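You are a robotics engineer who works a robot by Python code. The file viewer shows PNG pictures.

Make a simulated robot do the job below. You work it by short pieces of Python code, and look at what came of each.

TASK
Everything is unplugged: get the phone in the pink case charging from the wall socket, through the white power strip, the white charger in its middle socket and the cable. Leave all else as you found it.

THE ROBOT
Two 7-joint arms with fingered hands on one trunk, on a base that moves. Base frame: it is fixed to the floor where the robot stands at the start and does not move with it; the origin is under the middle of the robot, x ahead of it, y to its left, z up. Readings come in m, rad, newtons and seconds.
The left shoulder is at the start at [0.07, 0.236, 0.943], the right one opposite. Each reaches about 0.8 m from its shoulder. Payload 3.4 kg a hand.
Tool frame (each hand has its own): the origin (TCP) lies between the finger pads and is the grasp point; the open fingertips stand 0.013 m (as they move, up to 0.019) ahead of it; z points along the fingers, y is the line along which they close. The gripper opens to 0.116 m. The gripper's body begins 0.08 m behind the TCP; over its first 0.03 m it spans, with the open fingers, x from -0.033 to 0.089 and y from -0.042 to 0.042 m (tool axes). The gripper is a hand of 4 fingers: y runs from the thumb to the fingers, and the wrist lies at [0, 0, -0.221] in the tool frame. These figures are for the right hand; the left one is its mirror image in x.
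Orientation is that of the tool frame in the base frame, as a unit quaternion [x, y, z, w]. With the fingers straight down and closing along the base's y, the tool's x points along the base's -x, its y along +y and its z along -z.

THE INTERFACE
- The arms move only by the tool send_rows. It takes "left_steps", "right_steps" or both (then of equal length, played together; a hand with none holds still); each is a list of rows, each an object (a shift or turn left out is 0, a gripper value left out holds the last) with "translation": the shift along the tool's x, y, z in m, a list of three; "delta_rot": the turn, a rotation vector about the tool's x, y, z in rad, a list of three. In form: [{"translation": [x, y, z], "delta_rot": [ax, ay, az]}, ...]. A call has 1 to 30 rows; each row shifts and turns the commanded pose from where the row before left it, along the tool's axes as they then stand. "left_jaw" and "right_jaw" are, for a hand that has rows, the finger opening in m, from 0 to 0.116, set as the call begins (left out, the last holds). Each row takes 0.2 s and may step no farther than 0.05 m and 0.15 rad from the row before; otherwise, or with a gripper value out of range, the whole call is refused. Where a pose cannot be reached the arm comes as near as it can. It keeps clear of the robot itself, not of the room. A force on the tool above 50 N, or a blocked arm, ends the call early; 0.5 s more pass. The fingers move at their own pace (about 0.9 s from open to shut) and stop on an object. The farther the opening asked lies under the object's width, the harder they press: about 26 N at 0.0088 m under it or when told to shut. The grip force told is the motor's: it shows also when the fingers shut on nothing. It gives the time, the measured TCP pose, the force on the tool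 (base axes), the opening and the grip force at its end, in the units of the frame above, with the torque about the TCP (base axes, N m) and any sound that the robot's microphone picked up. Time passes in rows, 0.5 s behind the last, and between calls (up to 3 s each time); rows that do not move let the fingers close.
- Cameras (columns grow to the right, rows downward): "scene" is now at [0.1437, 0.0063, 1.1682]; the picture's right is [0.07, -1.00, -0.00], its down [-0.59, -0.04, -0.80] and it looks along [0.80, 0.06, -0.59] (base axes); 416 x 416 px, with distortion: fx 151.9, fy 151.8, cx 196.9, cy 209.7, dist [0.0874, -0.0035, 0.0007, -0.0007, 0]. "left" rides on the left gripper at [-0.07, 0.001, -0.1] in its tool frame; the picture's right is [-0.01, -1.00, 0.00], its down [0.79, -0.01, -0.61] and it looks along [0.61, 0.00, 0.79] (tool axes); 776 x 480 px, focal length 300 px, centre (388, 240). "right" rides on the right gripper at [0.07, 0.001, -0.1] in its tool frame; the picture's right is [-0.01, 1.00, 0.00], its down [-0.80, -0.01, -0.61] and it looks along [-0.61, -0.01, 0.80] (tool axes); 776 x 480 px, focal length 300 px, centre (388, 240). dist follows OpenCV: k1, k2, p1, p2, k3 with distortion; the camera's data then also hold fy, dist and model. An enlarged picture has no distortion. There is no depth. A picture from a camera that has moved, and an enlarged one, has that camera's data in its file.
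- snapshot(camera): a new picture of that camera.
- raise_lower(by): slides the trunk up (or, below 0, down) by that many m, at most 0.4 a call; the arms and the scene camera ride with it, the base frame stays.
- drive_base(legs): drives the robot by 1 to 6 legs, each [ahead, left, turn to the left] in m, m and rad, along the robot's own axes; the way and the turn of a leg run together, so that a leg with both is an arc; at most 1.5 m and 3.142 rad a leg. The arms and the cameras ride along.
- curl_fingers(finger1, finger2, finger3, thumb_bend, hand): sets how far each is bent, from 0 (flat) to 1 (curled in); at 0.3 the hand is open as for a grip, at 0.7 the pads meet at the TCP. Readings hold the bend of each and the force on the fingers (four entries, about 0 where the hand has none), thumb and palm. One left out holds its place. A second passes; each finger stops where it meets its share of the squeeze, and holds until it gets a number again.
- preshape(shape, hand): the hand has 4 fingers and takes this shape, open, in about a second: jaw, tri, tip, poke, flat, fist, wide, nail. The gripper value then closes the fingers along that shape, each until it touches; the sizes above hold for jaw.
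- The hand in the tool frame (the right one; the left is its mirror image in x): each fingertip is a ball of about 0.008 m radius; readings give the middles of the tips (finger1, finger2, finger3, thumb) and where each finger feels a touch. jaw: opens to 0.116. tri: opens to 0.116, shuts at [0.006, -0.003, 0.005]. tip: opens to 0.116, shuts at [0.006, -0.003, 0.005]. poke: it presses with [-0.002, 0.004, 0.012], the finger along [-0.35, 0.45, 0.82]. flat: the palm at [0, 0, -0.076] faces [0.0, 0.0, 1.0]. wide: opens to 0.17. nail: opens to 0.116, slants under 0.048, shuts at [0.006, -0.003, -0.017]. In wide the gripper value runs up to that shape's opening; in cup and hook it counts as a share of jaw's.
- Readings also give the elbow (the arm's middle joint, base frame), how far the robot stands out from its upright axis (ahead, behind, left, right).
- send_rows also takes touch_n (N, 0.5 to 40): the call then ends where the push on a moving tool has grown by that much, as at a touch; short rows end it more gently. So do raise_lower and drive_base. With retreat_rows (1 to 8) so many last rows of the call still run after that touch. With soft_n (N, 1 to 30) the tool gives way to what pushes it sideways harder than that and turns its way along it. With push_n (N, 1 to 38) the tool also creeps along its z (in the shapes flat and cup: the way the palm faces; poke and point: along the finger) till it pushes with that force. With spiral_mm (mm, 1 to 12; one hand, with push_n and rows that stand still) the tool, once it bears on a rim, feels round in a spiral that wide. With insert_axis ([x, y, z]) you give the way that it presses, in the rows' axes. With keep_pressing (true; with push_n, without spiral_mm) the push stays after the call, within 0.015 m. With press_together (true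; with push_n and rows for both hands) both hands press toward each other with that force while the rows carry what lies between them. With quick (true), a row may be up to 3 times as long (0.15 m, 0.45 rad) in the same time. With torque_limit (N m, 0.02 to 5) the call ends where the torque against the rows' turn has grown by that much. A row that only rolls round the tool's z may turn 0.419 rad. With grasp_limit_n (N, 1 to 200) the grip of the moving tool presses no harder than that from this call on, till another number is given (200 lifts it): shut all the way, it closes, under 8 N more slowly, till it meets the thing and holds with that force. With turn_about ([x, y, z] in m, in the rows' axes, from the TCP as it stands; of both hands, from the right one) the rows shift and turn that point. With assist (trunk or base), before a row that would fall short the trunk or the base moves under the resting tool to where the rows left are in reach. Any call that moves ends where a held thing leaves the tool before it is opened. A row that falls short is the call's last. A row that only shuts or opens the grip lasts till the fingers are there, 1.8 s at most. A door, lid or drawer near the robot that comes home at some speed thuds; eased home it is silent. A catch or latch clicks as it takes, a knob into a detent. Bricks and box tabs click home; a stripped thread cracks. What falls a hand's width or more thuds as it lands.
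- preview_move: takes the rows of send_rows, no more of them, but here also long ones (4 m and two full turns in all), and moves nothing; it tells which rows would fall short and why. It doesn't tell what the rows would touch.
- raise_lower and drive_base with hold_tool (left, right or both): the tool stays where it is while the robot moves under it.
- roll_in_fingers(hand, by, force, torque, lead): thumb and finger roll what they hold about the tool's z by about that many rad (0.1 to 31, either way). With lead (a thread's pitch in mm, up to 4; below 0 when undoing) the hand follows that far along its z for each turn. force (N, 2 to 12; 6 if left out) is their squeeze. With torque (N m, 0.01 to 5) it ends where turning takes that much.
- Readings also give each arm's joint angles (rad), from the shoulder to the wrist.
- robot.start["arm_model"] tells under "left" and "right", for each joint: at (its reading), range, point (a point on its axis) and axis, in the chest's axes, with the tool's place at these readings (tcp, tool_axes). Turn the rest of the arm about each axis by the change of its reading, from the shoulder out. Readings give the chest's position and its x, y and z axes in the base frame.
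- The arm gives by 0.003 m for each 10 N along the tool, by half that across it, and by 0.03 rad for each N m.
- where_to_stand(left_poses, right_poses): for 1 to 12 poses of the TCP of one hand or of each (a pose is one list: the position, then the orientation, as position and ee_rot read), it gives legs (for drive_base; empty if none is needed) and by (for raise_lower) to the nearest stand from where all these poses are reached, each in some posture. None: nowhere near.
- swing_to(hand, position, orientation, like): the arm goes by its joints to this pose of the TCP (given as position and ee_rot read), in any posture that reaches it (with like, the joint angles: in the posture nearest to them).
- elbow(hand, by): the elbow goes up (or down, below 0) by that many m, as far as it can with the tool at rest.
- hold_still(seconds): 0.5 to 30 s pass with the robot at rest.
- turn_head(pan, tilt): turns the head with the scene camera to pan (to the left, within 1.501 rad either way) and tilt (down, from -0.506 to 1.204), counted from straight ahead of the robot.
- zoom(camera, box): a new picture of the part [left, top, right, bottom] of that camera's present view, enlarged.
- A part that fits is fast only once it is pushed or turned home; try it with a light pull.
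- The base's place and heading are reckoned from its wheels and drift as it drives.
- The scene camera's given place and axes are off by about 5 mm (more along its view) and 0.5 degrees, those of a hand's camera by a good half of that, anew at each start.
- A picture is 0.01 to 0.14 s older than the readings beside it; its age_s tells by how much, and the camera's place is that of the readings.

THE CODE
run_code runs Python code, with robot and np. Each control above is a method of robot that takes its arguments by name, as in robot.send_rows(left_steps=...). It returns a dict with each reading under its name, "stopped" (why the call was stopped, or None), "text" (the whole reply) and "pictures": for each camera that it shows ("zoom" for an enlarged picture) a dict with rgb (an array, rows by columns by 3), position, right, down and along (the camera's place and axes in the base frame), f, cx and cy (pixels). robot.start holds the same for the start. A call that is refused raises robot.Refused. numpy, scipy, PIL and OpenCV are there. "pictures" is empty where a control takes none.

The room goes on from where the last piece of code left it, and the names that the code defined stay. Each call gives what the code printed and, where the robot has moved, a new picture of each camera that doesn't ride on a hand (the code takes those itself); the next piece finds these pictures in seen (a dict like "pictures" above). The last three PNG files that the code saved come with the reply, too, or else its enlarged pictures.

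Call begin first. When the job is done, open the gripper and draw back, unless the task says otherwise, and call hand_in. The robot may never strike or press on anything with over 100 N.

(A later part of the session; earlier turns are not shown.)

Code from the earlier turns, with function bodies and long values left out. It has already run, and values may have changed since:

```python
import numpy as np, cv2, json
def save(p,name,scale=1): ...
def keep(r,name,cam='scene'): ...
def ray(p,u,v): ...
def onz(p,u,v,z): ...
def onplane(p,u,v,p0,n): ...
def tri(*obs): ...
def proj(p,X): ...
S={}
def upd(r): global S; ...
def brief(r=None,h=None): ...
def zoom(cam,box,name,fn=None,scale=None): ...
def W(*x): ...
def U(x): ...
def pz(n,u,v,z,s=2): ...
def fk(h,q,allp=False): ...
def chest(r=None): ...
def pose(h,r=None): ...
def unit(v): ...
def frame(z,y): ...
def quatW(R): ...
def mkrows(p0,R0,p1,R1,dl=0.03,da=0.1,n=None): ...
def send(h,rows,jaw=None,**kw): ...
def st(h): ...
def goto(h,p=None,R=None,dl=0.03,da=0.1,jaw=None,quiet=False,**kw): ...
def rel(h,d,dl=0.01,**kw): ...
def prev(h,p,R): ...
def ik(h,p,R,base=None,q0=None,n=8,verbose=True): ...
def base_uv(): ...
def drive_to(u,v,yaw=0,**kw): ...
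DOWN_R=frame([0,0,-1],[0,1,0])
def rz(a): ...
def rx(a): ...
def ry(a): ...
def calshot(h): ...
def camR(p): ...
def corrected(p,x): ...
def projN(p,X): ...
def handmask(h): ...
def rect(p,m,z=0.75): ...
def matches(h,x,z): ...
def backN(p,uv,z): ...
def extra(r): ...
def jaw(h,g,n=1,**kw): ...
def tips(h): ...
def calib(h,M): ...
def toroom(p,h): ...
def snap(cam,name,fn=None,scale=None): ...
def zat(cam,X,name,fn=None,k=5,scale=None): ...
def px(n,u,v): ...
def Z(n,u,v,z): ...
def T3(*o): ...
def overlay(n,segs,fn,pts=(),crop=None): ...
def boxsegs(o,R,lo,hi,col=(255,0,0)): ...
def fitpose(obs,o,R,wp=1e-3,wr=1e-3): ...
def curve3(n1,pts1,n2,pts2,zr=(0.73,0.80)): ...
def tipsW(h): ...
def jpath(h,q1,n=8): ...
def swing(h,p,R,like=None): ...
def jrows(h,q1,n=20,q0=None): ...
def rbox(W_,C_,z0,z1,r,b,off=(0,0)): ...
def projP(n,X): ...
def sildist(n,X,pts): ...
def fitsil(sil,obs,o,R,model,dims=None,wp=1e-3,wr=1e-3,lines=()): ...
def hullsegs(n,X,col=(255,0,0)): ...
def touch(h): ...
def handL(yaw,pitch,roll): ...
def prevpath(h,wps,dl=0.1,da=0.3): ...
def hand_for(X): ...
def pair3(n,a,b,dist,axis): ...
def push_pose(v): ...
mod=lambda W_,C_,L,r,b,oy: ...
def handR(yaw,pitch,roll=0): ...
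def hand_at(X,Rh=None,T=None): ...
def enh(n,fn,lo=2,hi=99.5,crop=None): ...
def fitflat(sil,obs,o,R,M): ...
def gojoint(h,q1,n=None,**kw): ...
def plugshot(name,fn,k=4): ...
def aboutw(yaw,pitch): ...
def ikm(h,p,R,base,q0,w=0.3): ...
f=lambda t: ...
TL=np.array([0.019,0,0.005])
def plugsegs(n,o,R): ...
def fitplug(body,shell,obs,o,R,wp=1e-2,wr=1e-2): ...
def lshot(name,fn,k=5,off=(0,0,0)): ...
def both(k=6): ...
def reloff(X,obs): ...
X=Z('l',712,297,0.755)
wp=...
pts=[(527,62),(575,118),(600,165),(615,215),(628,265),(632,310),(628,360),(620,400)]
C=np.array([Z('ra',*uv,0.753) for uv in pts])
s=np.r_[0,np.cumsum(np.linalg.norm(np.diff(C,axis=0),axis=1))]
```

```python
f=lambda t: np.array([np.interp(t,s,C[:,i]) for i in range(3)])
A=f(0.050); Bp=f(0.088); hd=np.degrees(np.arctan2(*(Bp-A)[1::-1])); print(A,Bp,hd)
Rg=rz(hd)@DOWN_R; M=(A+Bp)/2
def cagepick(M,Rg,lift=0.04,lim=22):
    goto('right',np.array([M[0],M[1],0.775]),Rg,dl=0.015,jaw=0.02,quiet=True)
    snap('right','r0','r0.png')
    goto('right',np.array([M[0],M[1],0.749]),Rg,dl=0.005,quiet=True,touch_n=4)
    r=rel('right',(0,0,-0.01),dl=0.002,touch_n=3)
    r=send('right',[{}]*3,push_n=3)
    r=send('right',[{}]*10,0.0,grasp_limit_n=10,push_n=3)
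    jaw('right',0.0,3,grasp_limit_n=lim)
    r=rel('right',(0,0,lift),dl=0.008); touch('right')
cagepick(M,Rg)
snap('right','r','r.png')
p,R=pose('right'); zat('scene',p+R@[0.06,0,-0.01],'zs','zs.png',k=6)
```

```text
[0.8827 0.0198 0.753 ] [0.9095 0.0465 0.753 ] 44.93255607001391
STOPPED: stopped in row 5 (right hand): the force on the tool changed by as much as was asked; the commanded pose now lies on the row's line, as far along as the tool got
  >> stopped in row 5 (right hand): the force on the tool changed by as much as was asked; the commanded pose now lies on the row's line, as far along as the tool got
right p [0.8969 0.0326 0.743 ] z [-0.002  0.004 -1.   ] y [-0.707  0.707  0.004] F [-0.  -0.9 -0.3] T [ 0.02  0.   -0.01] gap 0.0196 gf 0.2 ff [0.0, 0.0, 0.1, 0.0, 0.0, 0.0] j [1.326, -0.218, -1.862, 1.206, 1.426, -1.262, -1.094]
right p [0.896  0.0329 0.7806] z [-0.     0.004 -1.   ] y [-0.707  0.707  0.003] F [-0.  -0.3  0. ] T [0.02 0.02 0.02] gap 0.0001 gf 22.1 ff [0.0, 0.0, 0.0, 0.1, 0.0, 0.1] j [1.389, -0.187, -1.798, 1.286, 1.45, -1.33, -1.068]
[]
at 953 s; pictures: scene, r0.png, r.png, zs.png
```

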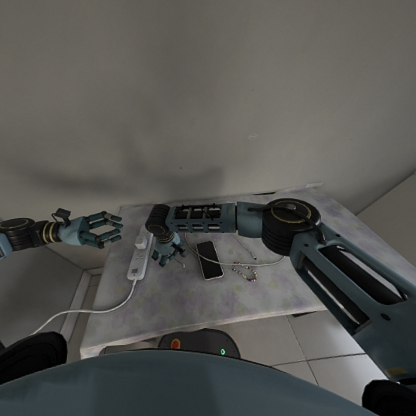

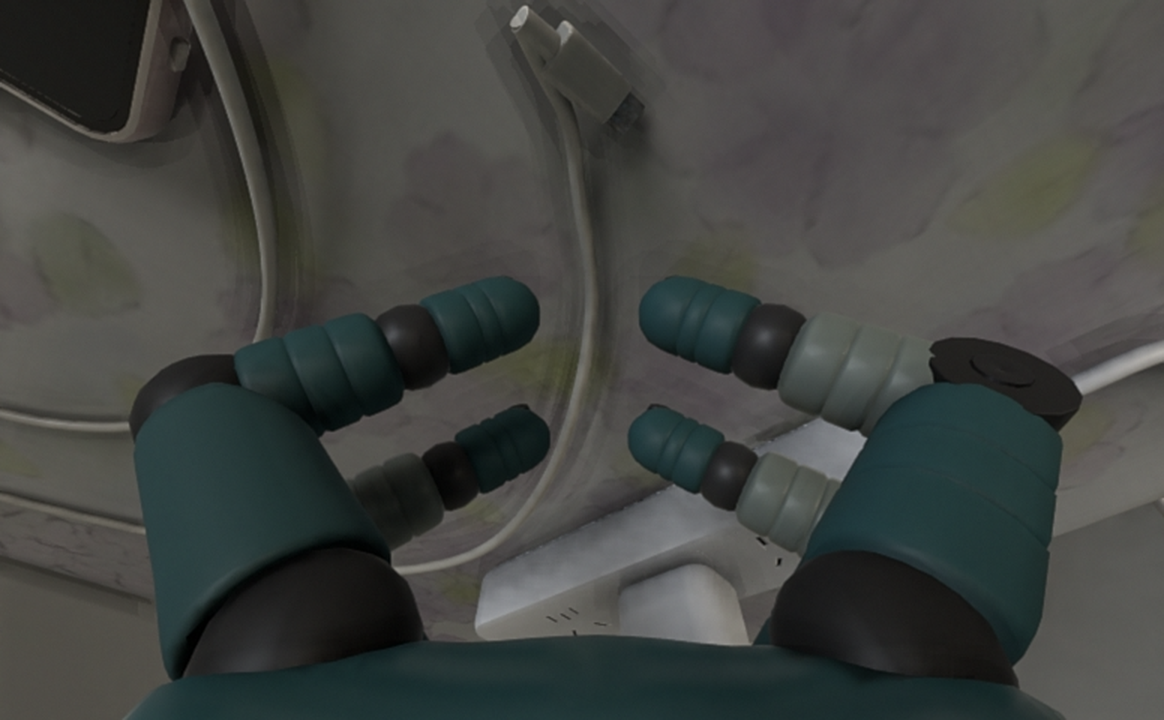

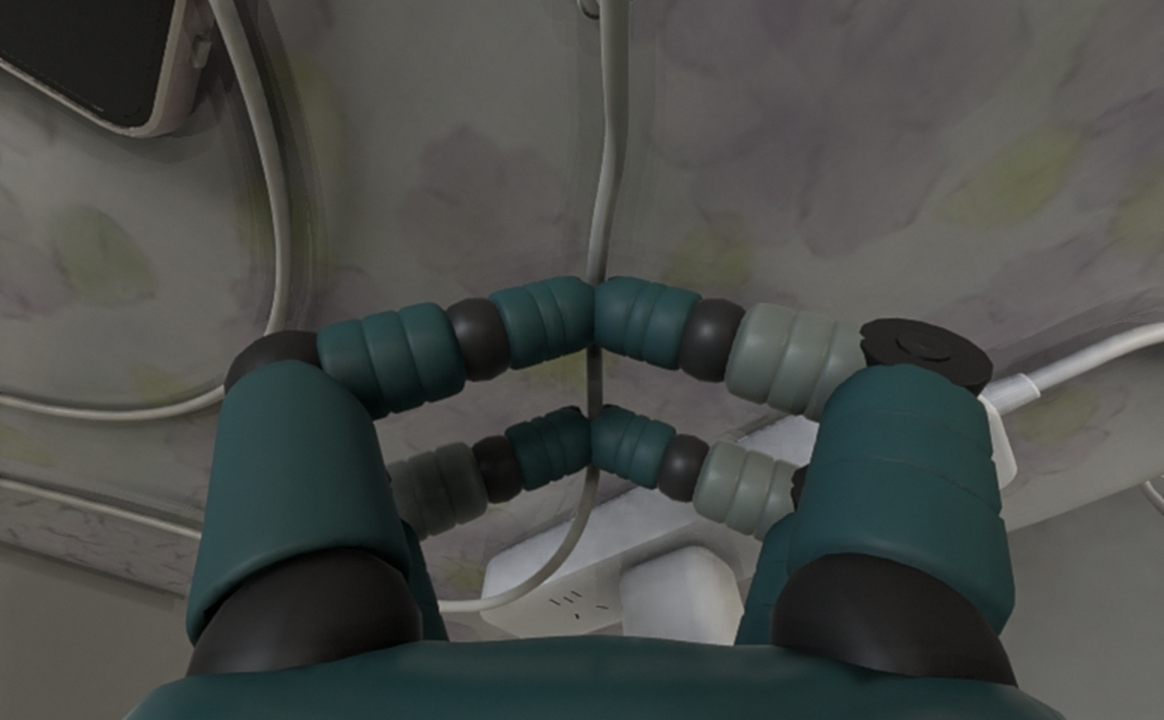

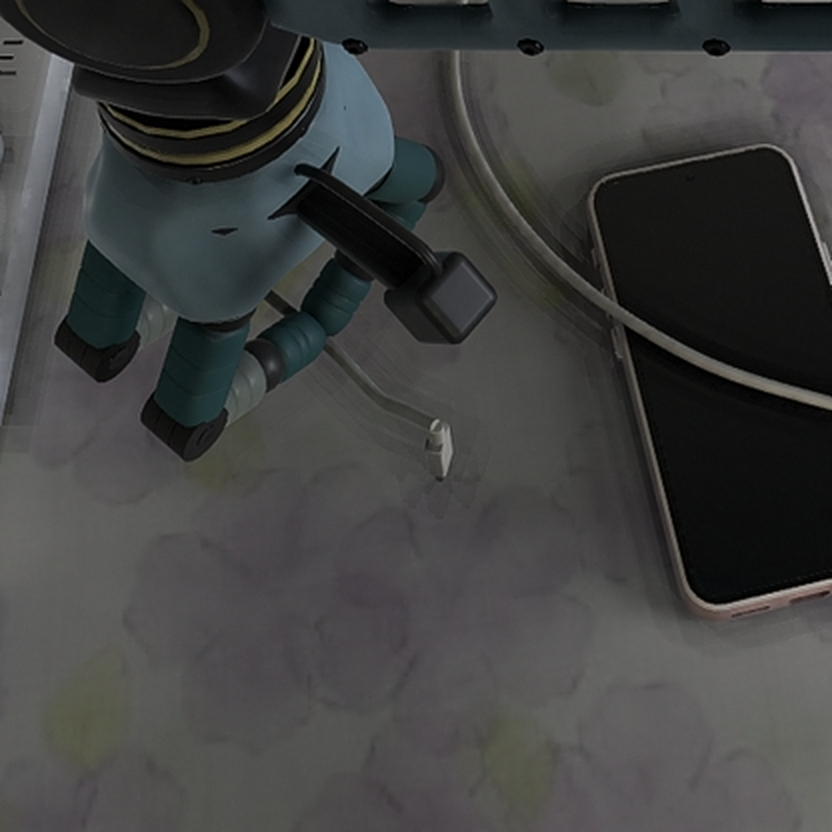

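```python
r=rel('right',(0,0,0.06),dl=0.01)
upd(robot.hold_still(seconds=1.0))
p,R=pose('right'); Xq=p+R@[0.07,0,-0.0]
zat('scene',Xq,'zs','zs.png',k=8); zat('left',Xq,'la','la.png',k=5); snap('left','l','l.png')
```

```text
right p [0.8961 0.0334 0.8415] z [-0.     0.004 -1.   ] y [-0.707  0.707  0.003] F [-0.1 -0.4 -0.1] T [-0.02  0.03  0.02] gap 0.0001 gf 22.4 ff [0.1, 0.1, 0.0, 0.0, 0.0, 0.0] j [1.499, -0.159, -1.705, 1.37, 1.525, -1.429, -1.04]
at 956 s; pictures: scene, zs.png, la.png, l.png
```

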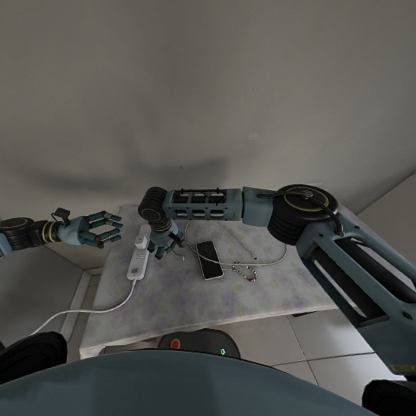

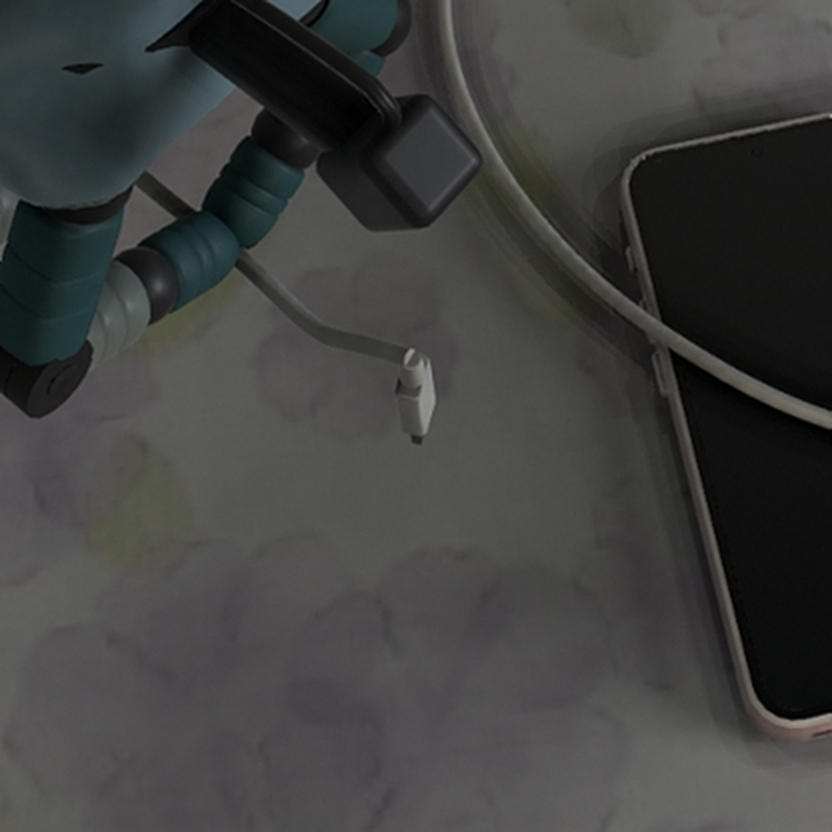

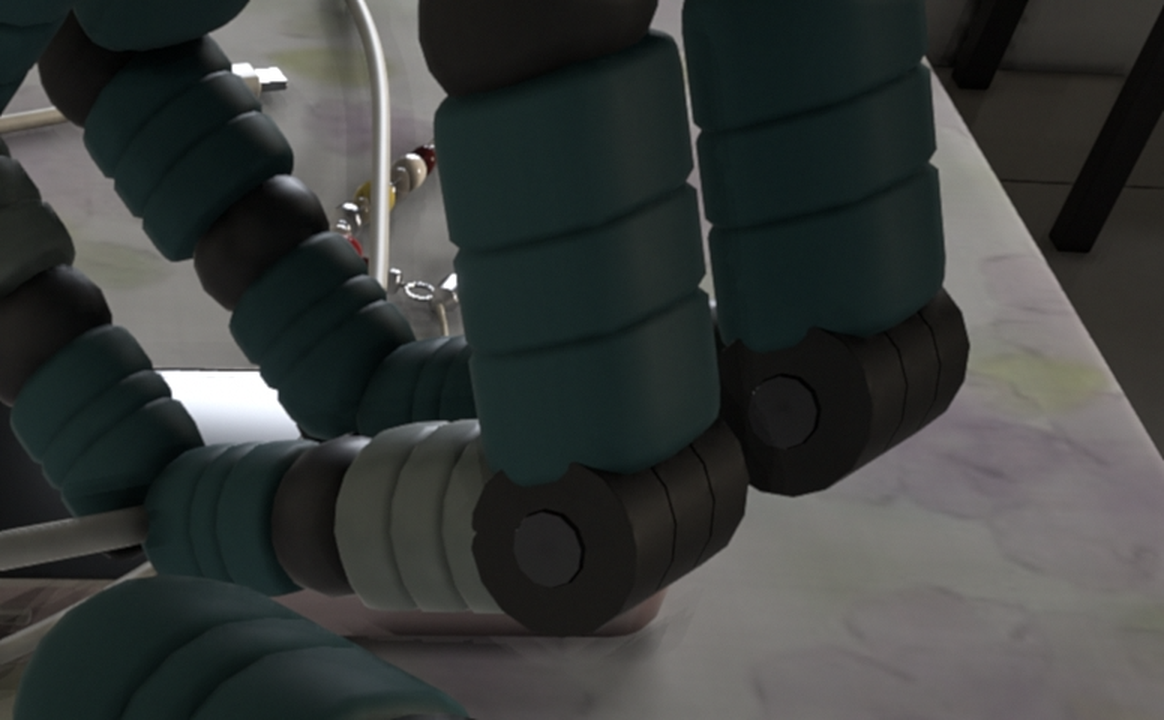

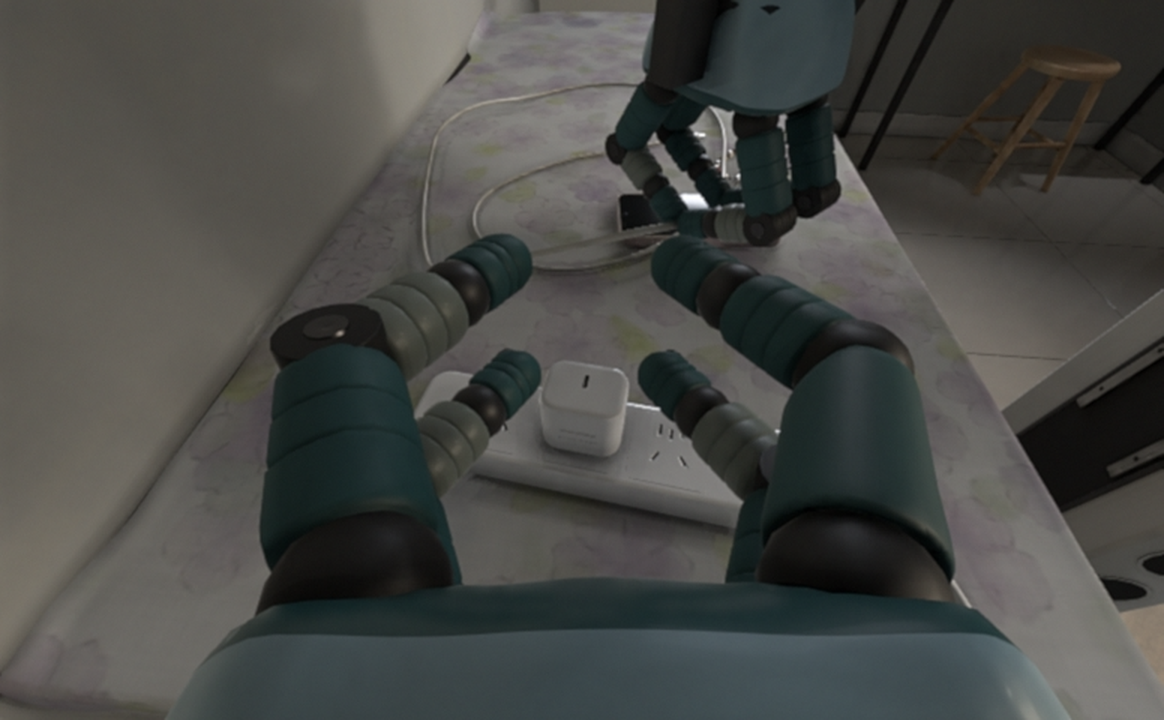

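```python
r=upd(robot.elbow(hand='left',by=-0.2)); st('left'); print(U(S['left_elbow']))
goto('right',np.array([0.975,-0.05,0.875]),rz(-35)@DOWN_R,dl=0.012,da=0.06)
upd(robot.hold_still(seconds=1.0))
p,R=pose('right'); Xq=p+R@[0.065,0,0.0]; print(Xq)
zat('scene',Xq,'zs','zs.png',k=8); zat('left',Xq,'la','la.png',k=5); snap('left','l','l.png')
```

```text
left p [0.9494 0.1896 0.9121] z [ 0.097 -0.968 -0.23 ] y [ 0.995  0.1   -0.002] F [ 0.3  0.8 -0.1] T [ 0.02 -0.01  0.  ] gap 0.0291 gf 0.1 ff [0.0, 0.0, 0.0, 0.1, 0.1, 0.0] j [2.101, 1.785, -2.527, 1.798, 2.859, -1.091, -0.33]
[0.654  0.4653 1.0867]
right p [ 0.975  -0.0493  0.8756] z [-0.003 -0.005 -1.   ] y [ 0.571  0.821 -0.006] F [ 0.5  0.3 -0.5] T [-0.01 -0.    0.  ] gap 0.0001 gf 22.3 ff [0.0, 0.0, 0.0, 0.0, 0.0, 0.0] j [1.543, -0.016, -1.649, 1.218, 1.573, -1.491, 0.052]
   err [0.     0.0007 0.0006] [-0.005  0.003  0.004]
[ 0.9217 -0.0121  0.8759]
at 963 s; pictures: scene, zs.png, la.png, l.png
```

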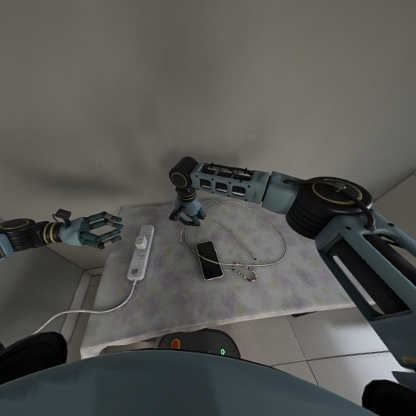

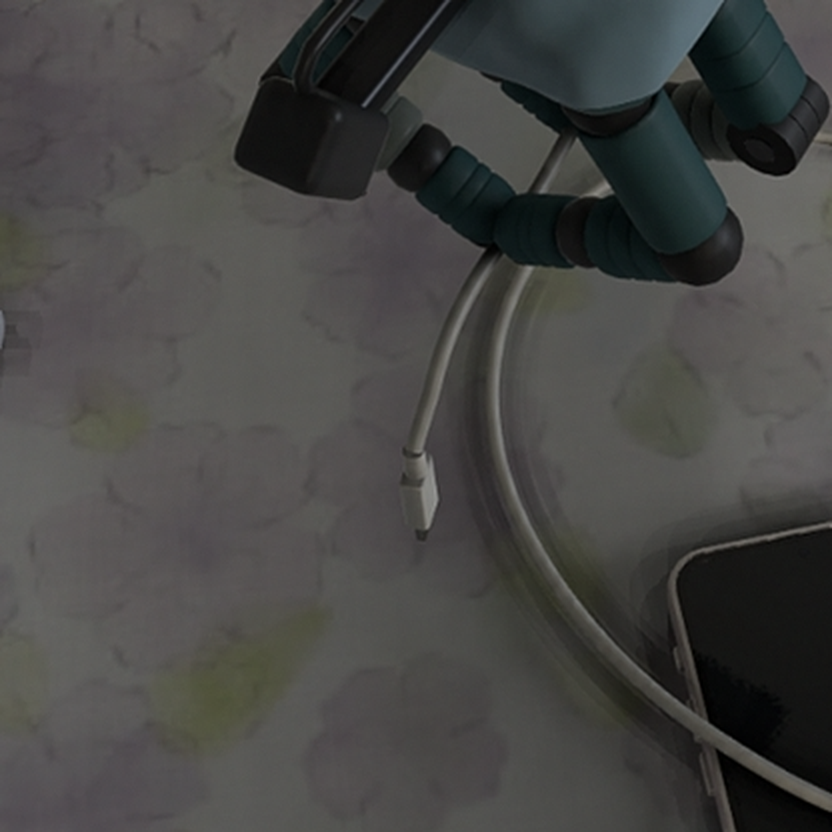

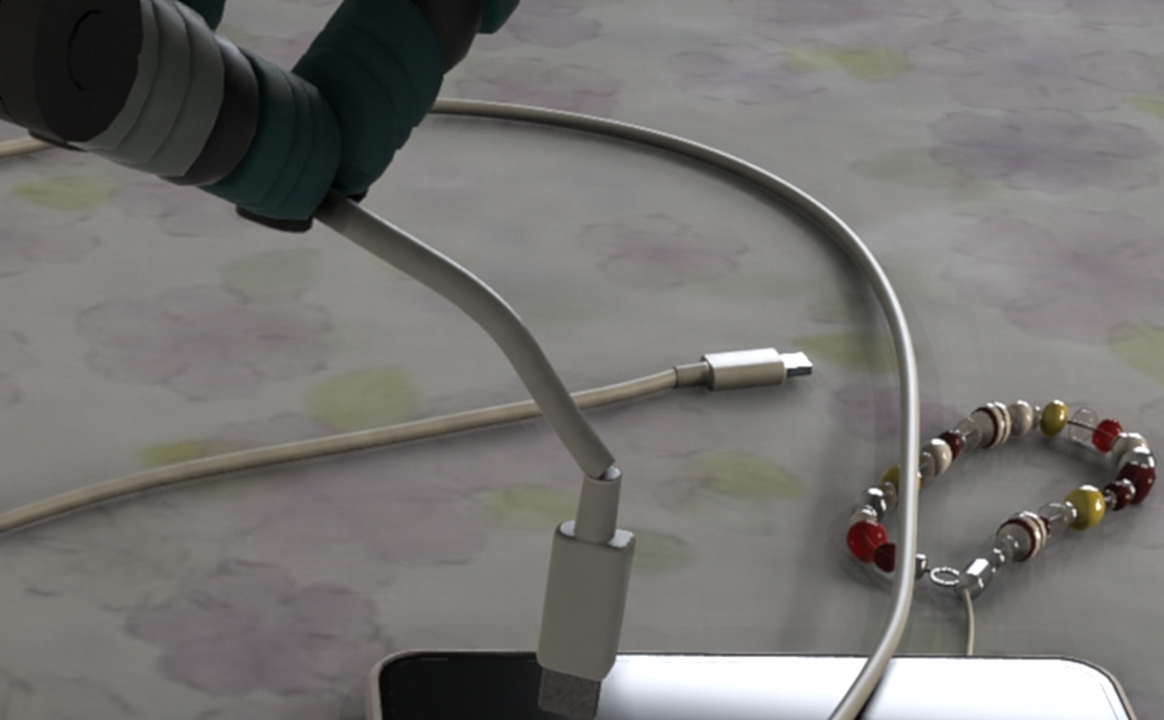

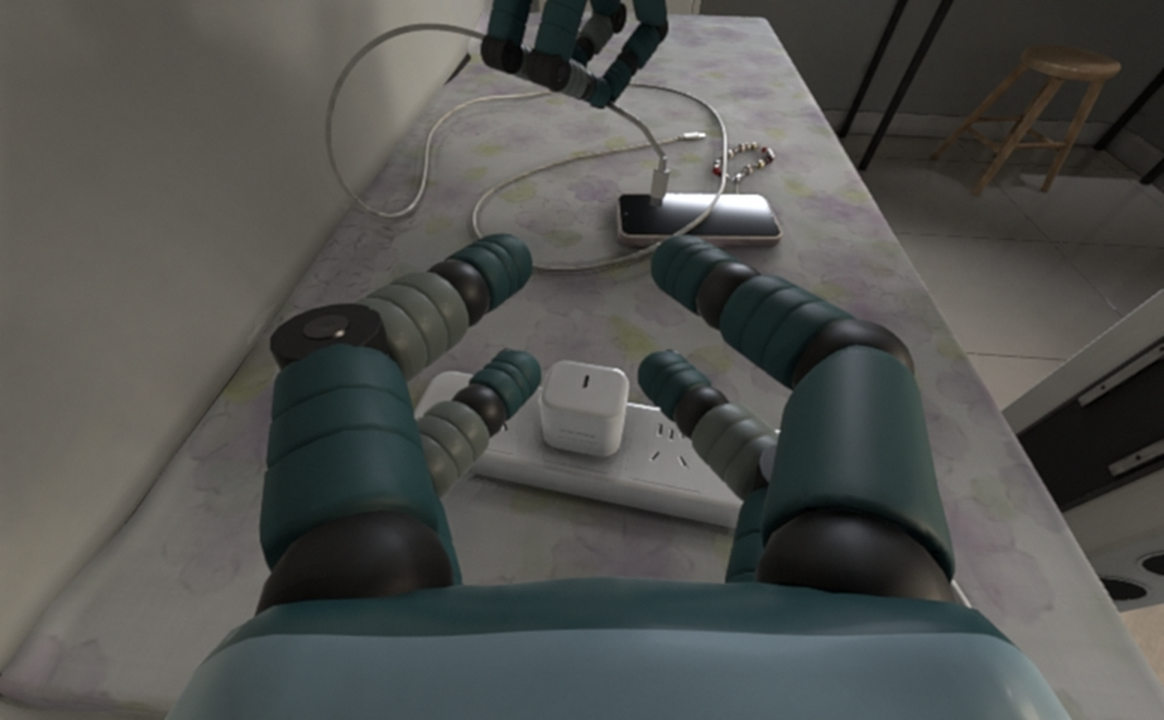

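```python
Xq=T3(('la',600,478),('zs',414,455)); print(Xq)
Xq=Xq[0]
zat('right',Xq+[0,0,-0.015],'ra','ra.png',k=5)
B=tuple(base_uv())
for yaw in (-10,-25,-40):
    ikm('left',hand_at(Xq+[0,0,-0.016],handL(yaw,12,0),TL),handL(yaw,12,0),B,np.array([0.2,0.6,-0.6,2.2,1.8,0.4,0.3]))
    ikm('left',hand_at(Xq+[0,0,-0.016],handL(yaw,12,0),TL),handL(yaw,12,0),(0.38,-0.05,-0.1,1.13),np.array([0.2,0.6,-0.6,2.2,1.8,0.4,0.3]))
qL=ikm('left',np.array([0.93,0.17,0.91]),handL(-75,12,0),B,np.array([-0.05,0.99,-0.08,1.67,2.35,-1.32,-0.02]))
jpath('left',qL,6)
try: swing('left',np.array([0.93,0.17,0.91]),handL(-75,12,0),like=qL)
except robot.Refused as e: print('REF',e)
```

```text
(array([ 0.9192, -0.0114,  0.8633]), [0.0025, 0.0025])
(np.float64(0.49880421856706586), np.float64(-0.019067289783782682), np.float64(-0.21699999999999997), np.float64(1.133)) err 0.002 margin 0.23 [-0.23  0.49 -0.9   2.29  2.01  1.12 -0.33] elbow [0.6  0.31 0.88]
(0.38, -0.05, -0.1, 1.13) err 0.000 margin 0.46 [ 0.02  0.35 -0.68  2.03  2.41  0.83 -0.55] elbow [0.51 0.25 0.87]
(np.float64(0.49880421856706586), np.float64(-0.019067289783782682), np.float64(-0.21699999999999997), np.float64(1.133)) err 0.005 margin 0.14 [-0.19  0.77 -0.87  2.37  2.2   0.9  -0.25] elbow [0.63 0.37 0.92]
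(0.38, -0.05, -0.1, 1.13) err 0.002 margin 0.31 [ 0.79  0.89 -1.49  2.06  2.55  0.87  0.11] elbow [0.63 0.36 1.  ]
(np.float64(0.49880421856706586), np.float64(-0.019067289783782682), np.float64(-0.21699999999999997), np.float64(1.133)) err 0.005 margin 0.13 [ 0.44  1.15 -1.41  2.38  2.23  0.82  0.15] elbow [0.73 0.42 1.01]
(0.38, -0.05, -0.1, 1.13) err 0.000 margin 0.51 [ 1.16  1.   -1.84  2.    2.33  0.57  0.49] elbow [0.65 0.38 1.05]
(np.float64(0.49880421856706586), np.float64(-0.019067289783782682), np.float64(-0.21699999999999997), np.float64(1.133)) err 0.000 margin 0.52 [-0.48  0.57  0.55  1.99  2.02 -1.32  0.24] elbow [0.57 0.37 0.92]
tcp [0.95 0.19 0.91] cam [0.94 0.27 1.01] wrist [0.93 0.4  0.96] elbow [0.65 0.47 1.09]
tcp [0.94 0.16 0.93] cam [0.95 0.21 1.04] wrist [0.97 0.35 1.02] elbow [0.7  0.46 1.12]
tcp [0.92 0.09 0.93] cam [0.93 0.14 1.05] wrist [0.99 0.27 1.04] elbow [0.75 0.44 1.11]
tcp [0.9  0.02 0.95] cam [0.91 0.08 1.06] wrist [0.99 0.2  1.03] elbow [0.77 0.41 1.06]
tcp [ 0.9  -0.    0.97] cam [0.91 0.08 1.07] wrist [0.98 0.19 1.02] elbow [0.75 0.39 0.99]
tcp [0.92 0.04 0.96] cam [0.92 0.13 1.05] wrist [0.96 0.26 0.99] elbow [0.68 0.38 0.94]
tcp [0.93 0.17 0.91] cam [0.91 0.25 1.01] wrist [0.88 0.38 0.95] elbow [0.57 0.37 0.92]
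left p [0.9301 0.1706 0.9104] z [ 0.256 -0.944 -0.208] y [ 0.965  0.263 -0.003] F [0.2 0.4 0.1] T [-0.02 -0.01  0.01] gap 0.0294 gf 0.0 ff [0.0, 0.0, 0.1, 0.0, 0.1, 0.0] j [-0.602, 0.688, 0.545, 2.018, 2.149, -1.203, 0.175]
at 967 s; pictures: scene, ra.png
```

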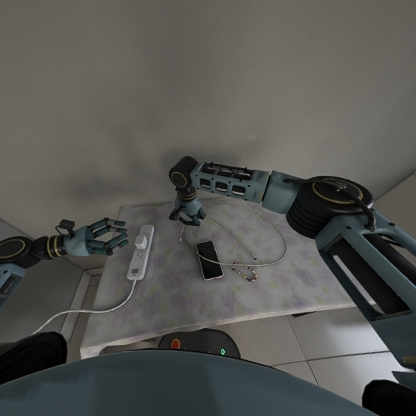

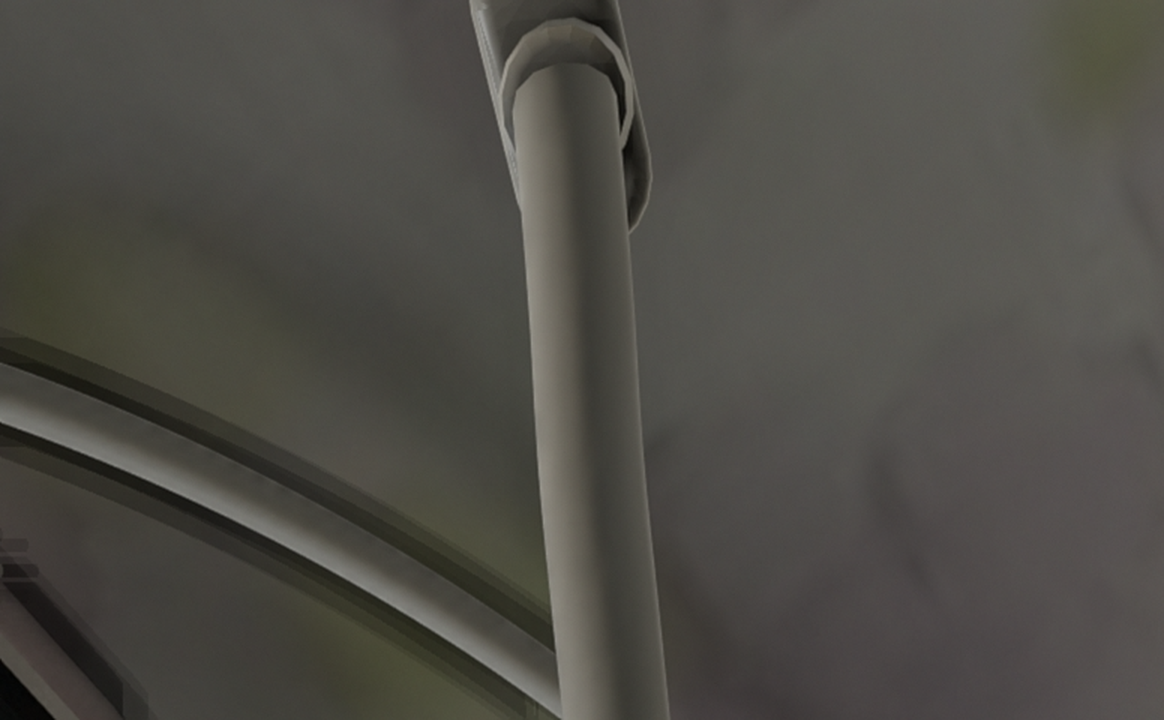

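```python
p,R=pose('right'); Rn=rz(-75)@DOWN_R
goto('right',hand_at(Xq+[0.02,0,0.01],Rn,R.T@(Xq-p)),Rn,dl=0.01,da=0.04)
upd(robot.hold_still(seconds=1.5))
Xq2=Xq+[0.02,0,0.01]
zat('scene',Xq2+[0,0,-0.01],'zs','zs.png',k=8); zat('left',Xq2+[0,0,-0.01],'la','la.png',k=5); zat('right',Xq2+[0,0,-0.015],'ra','ra.png',k=3)
```

```text
right p [ 0.9585 -0.0774  0.8844] z [ 0.005 -0.003 -1.   ] y [0.965 0.261 0.004] F [ 0.3 -0.   0.6] T [ 0.01 -0.04  0.02] gap 0.0001 gf 21.8 ff [0.0, 0.0, 0.0, 0.1, 0.0, 0.0] j [1.583, 0.124, -1.651, 1.414, 1.588, -1.492, 0.808]
   err [ 0.0011 -0.0009 -0.0015] [-0.003 -0.005  0.002]
at 973 s; pictures: scene, zs.png, la.png, ra.png
```

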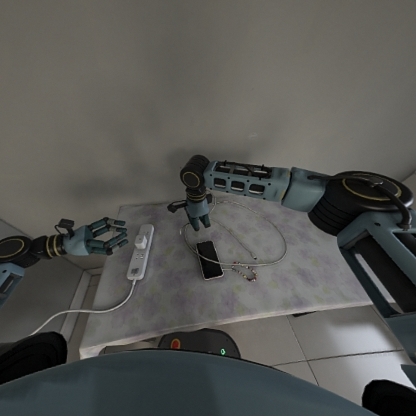

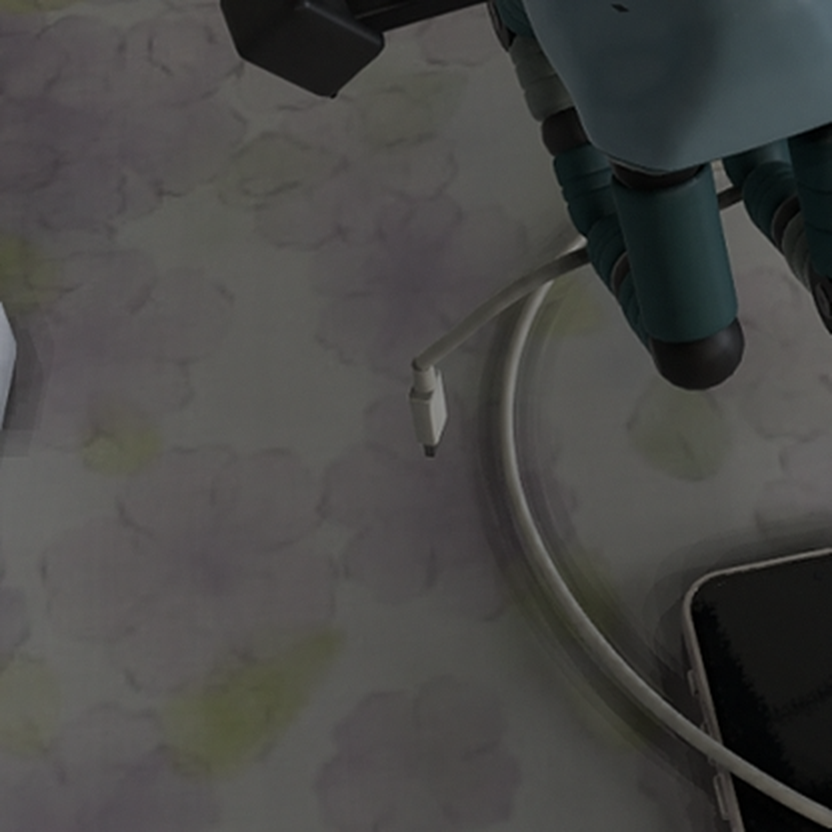

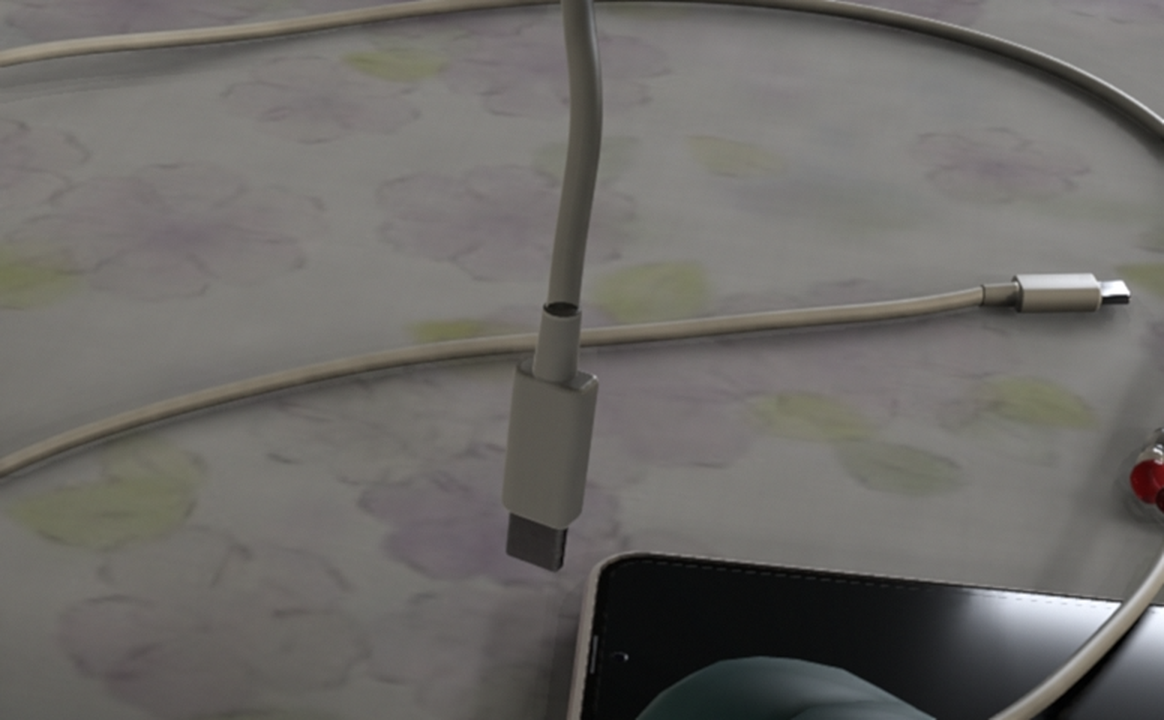

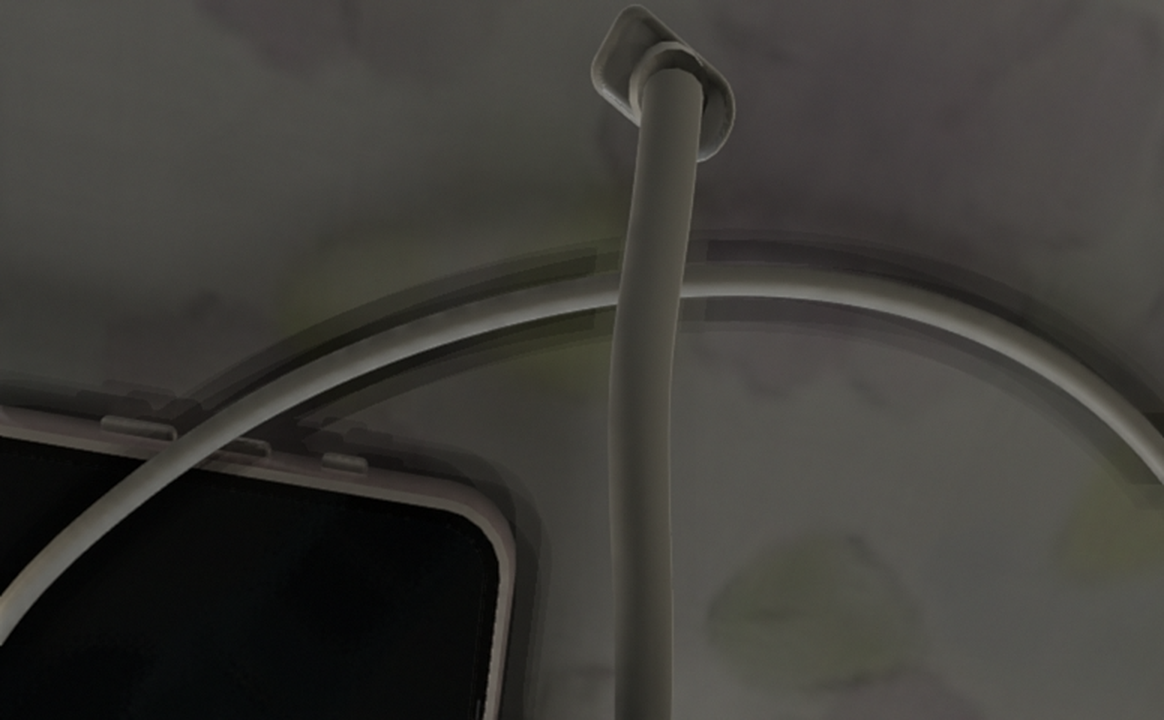

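```python
p,R=pose('right'); Xb=T3(('la',562,308),('ra',672,85)); print(Xb); TB=R.T@(Xb[0]-p); print(TB)
Rn=rz(-22)@DOWN_R
goto('right',hand_at([0.90,-0.015,0.875],Rn,TB),Rn,dl=0.01,da=0.05)
drive_to(0.425,-0.04,-0.06,hold_tool='right'); st('left')
Xg=np.array([0.90,-0.015,0.875-0.016]); RL1=handL(-20,12,0)
wp=[(hand_at(Xg,RL1,TL)-RL1[:,2]*0.06+[0,0.06,0.02],handL(-50,12,0)),(hand_at(Xg,RL1,TL)-RL1[:,2]*0.04,RL1)]
prevpath('left',wp,dl=0.02,da=0.1)
for p_,R_ in wp: goto('left',p_,R_,dl=0.015,da=0.06,jaw=0.026)
zat('scene',Xg,'zs','zs.png',k=8); zat('left',Xg,'la','la.png',k=4); zat('right',Xg,'ra','ra.png',k=2.5)
```

```text
(array([ 0.9441, -0.0132,  0.8687]), [0.0016, 0.0016])
[0.0656 0.0028 0.0154]
right p [ 0.9593 -0.0429  0.8906] z [-0.003  0.008 -1.   ] y [0.379 0.926 0.007] F [ 0.4 -0.2  0.2] T [-0.02  0.04  0.02] gap 0.0001 gf 22.5 ff [0.1, 0.0, 0.1, 0.1, 0.0, 0.0] j [1.555, 0.007, -1.616, 1.304, 1.571, -1.517, -0.103]
   err [-0.0005 -0.0007  0.0002] [ 0.008  0.003 -0.004]
base [ 0.4266 -0.0339 -0.056   1.133 ]
left p [0.8208 0.2151 0.9098] z [ 0.402 -0.892 -0.208] y [ 0.911  0.411 -0.002] F [0.2 0.1 0.3] T [ 0.01  0.   -0.02] gap 0.0294 gf 0.1 ff [0.0, 0.0, 0.0, 0.1, 0.0, 0.1] j [-0.6, 0.688, 0.539, 2.014, 2.15, -1.203, 0.169]
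14 every row is in reach
left p [0.8435 0.0657 0.912 ] z [ 0.63  -0.749 -0.203] y [0.765 0.644 0.   ] F [0.1 0.  0.5] T [-0.02 -0.01 -0.01] gap 0.0259 gf 0.0 ff [0.1, 0.0, 0.1, 0.0, 0.0, 0.0] j [-0.56, 0.663, 0.042, 2.4, 1.386, -0.501, 0.756]
   err [-0.0005  0.0003  0.0009] [-0.004 -0.004  0.001]
left p [ 0.8621 -0.0017  0.886 ] z [ 0.918 -0.336 -0.209] y [0.344 0.939 0.002] F [-0.   0.1  0.1] T [-0.03  0.   -0.05] gap 0.0259 gf 0.1 ff [0.0, 0.1, 0.0, 0.0, 0.0, 0.0] j [-0.642, -0.115, -0.396, 2.356, -0.089, -0.419, 1.33]
   err [-0.0003 -0.0004 -0.0009] [ 0.002  0.001 -0.002]
at 987 s; pictures: scene, zs.png, la.png, ra.png
```

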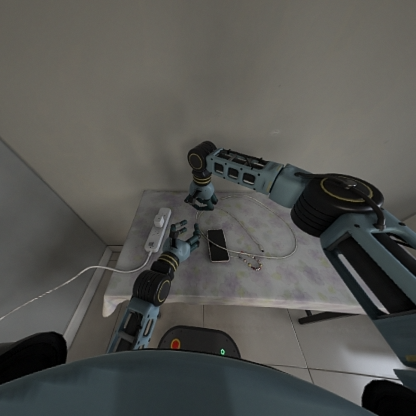

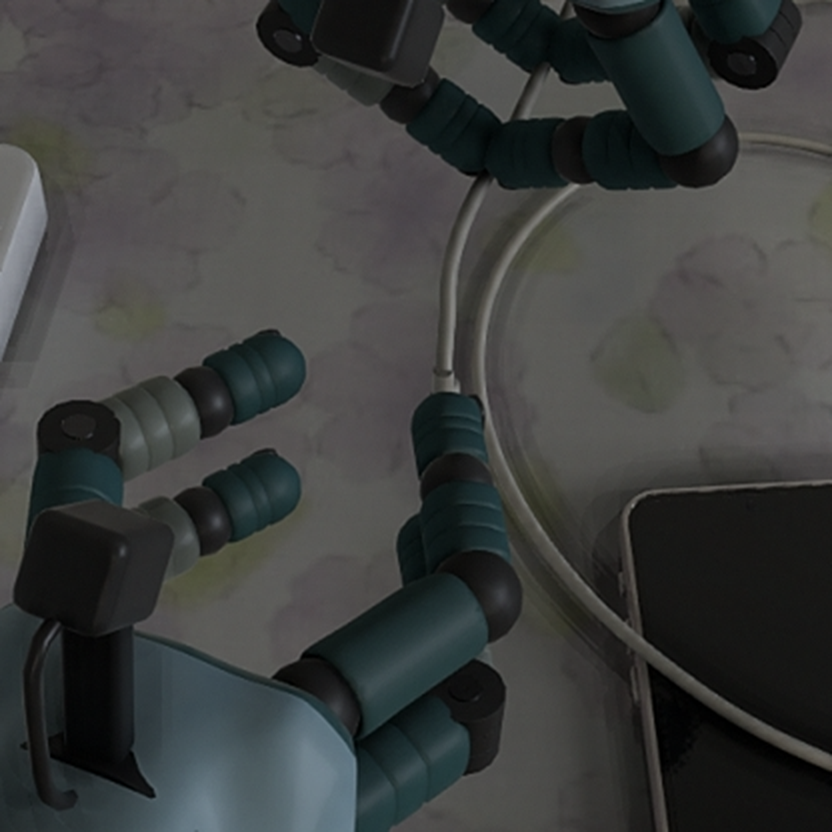

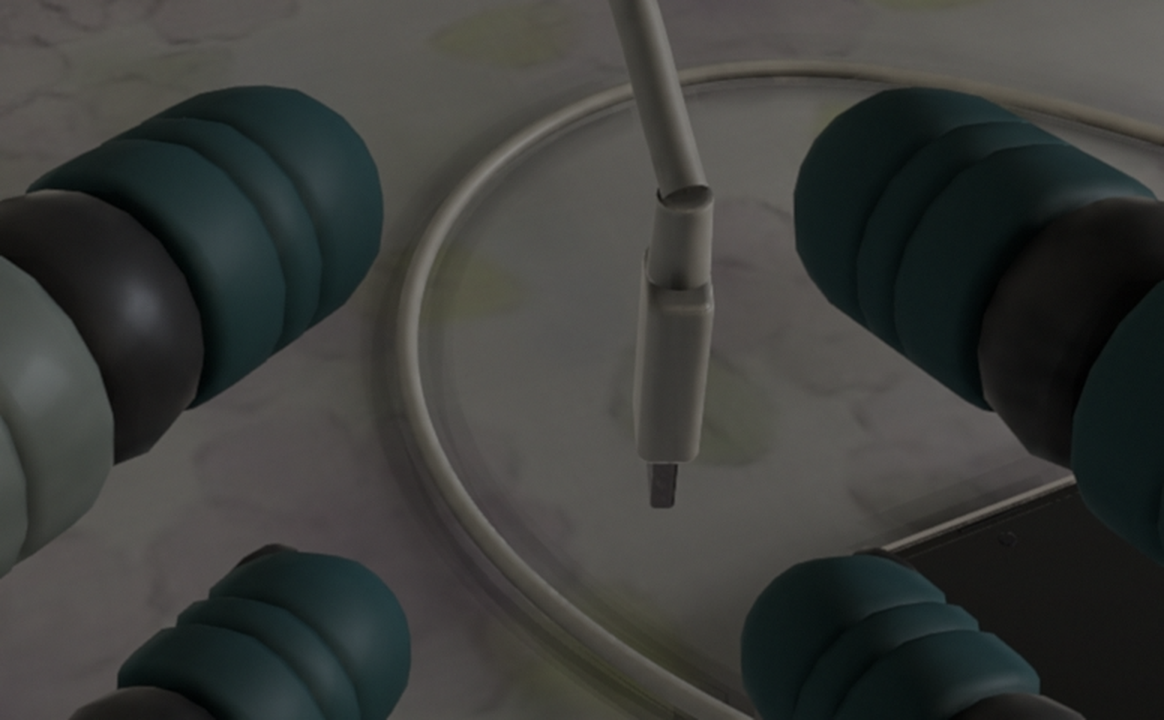

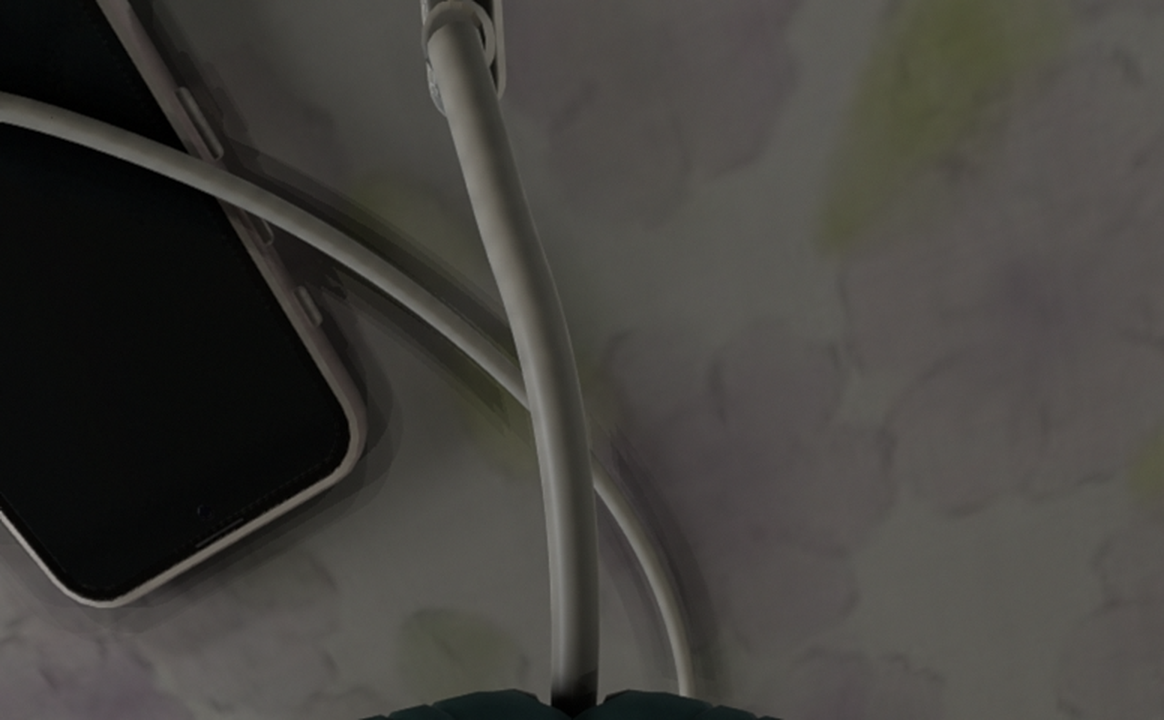

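```python
print(T3(('la',685,198),('ra',459,35)), T3(('la',685,198),('zs',443,374)))
b0=T3(('la',685,198),('ra',459,35))[0]
body={'la':[(643,265),(634,410),(714,300),(699,452),(670,462),(641,455)],'ra':[(506,80),(503,20),(432,95)]}
shell={'la':[(648,470),(651,503),(677,470),(674,503),(662,508)]}
obs=[('la',685,198,(0,0,-0.0265)),('ra',459,35,(0,0,-0.0265))]
oP,RP=fitplug(body,shell,obs,b0-[0,0,0.0265],frame([0,0,-1],RL1[:,1])); print(oP,RP)
p,R=pose('left'); print('in tool',R.T@(oP-p),'\n',R.T@RP)
overlay('la',plugsegs('la',oP,RP),'o1.png'); overlay('ra',plugsegs('ra',oP,RP),'o2.png')
```

```text
(array([ 0.8929, -0.0217,  0.8808]), [0.0009, 0.0009]) (array([ 0.8961, -0.0214,  0.8796]), [0.0011, 0.0011])
res [ 12.4   4.3  -7.6   0.3  -1.8  -1.1  -6.4 -17.3   5.8   4.8   1.4  -6.
  -0.5   0.6   9.5  -5.3  13.1  -0.4]
sd mm [0.21 0.12 0.2 ] deg [0.3 0.5 1.3]
[ 0.8928 -0.0214  0.8549] [[-0.8412  0.5408 -0.0055]
 [ 0.5407  0.8412  0.0052]
 [ 0.0074  0.0014 -1.    ]]
in tool [ 0.0229 -0.008   0.0413] 
 [[ 0.1972 -0.0456  0.9793]
 [ 0.2187  0.9758  0.0014]
 [-0.9557  0.2139  0.2024]]
at 987 s; pictures: o1.png, o2.png
```

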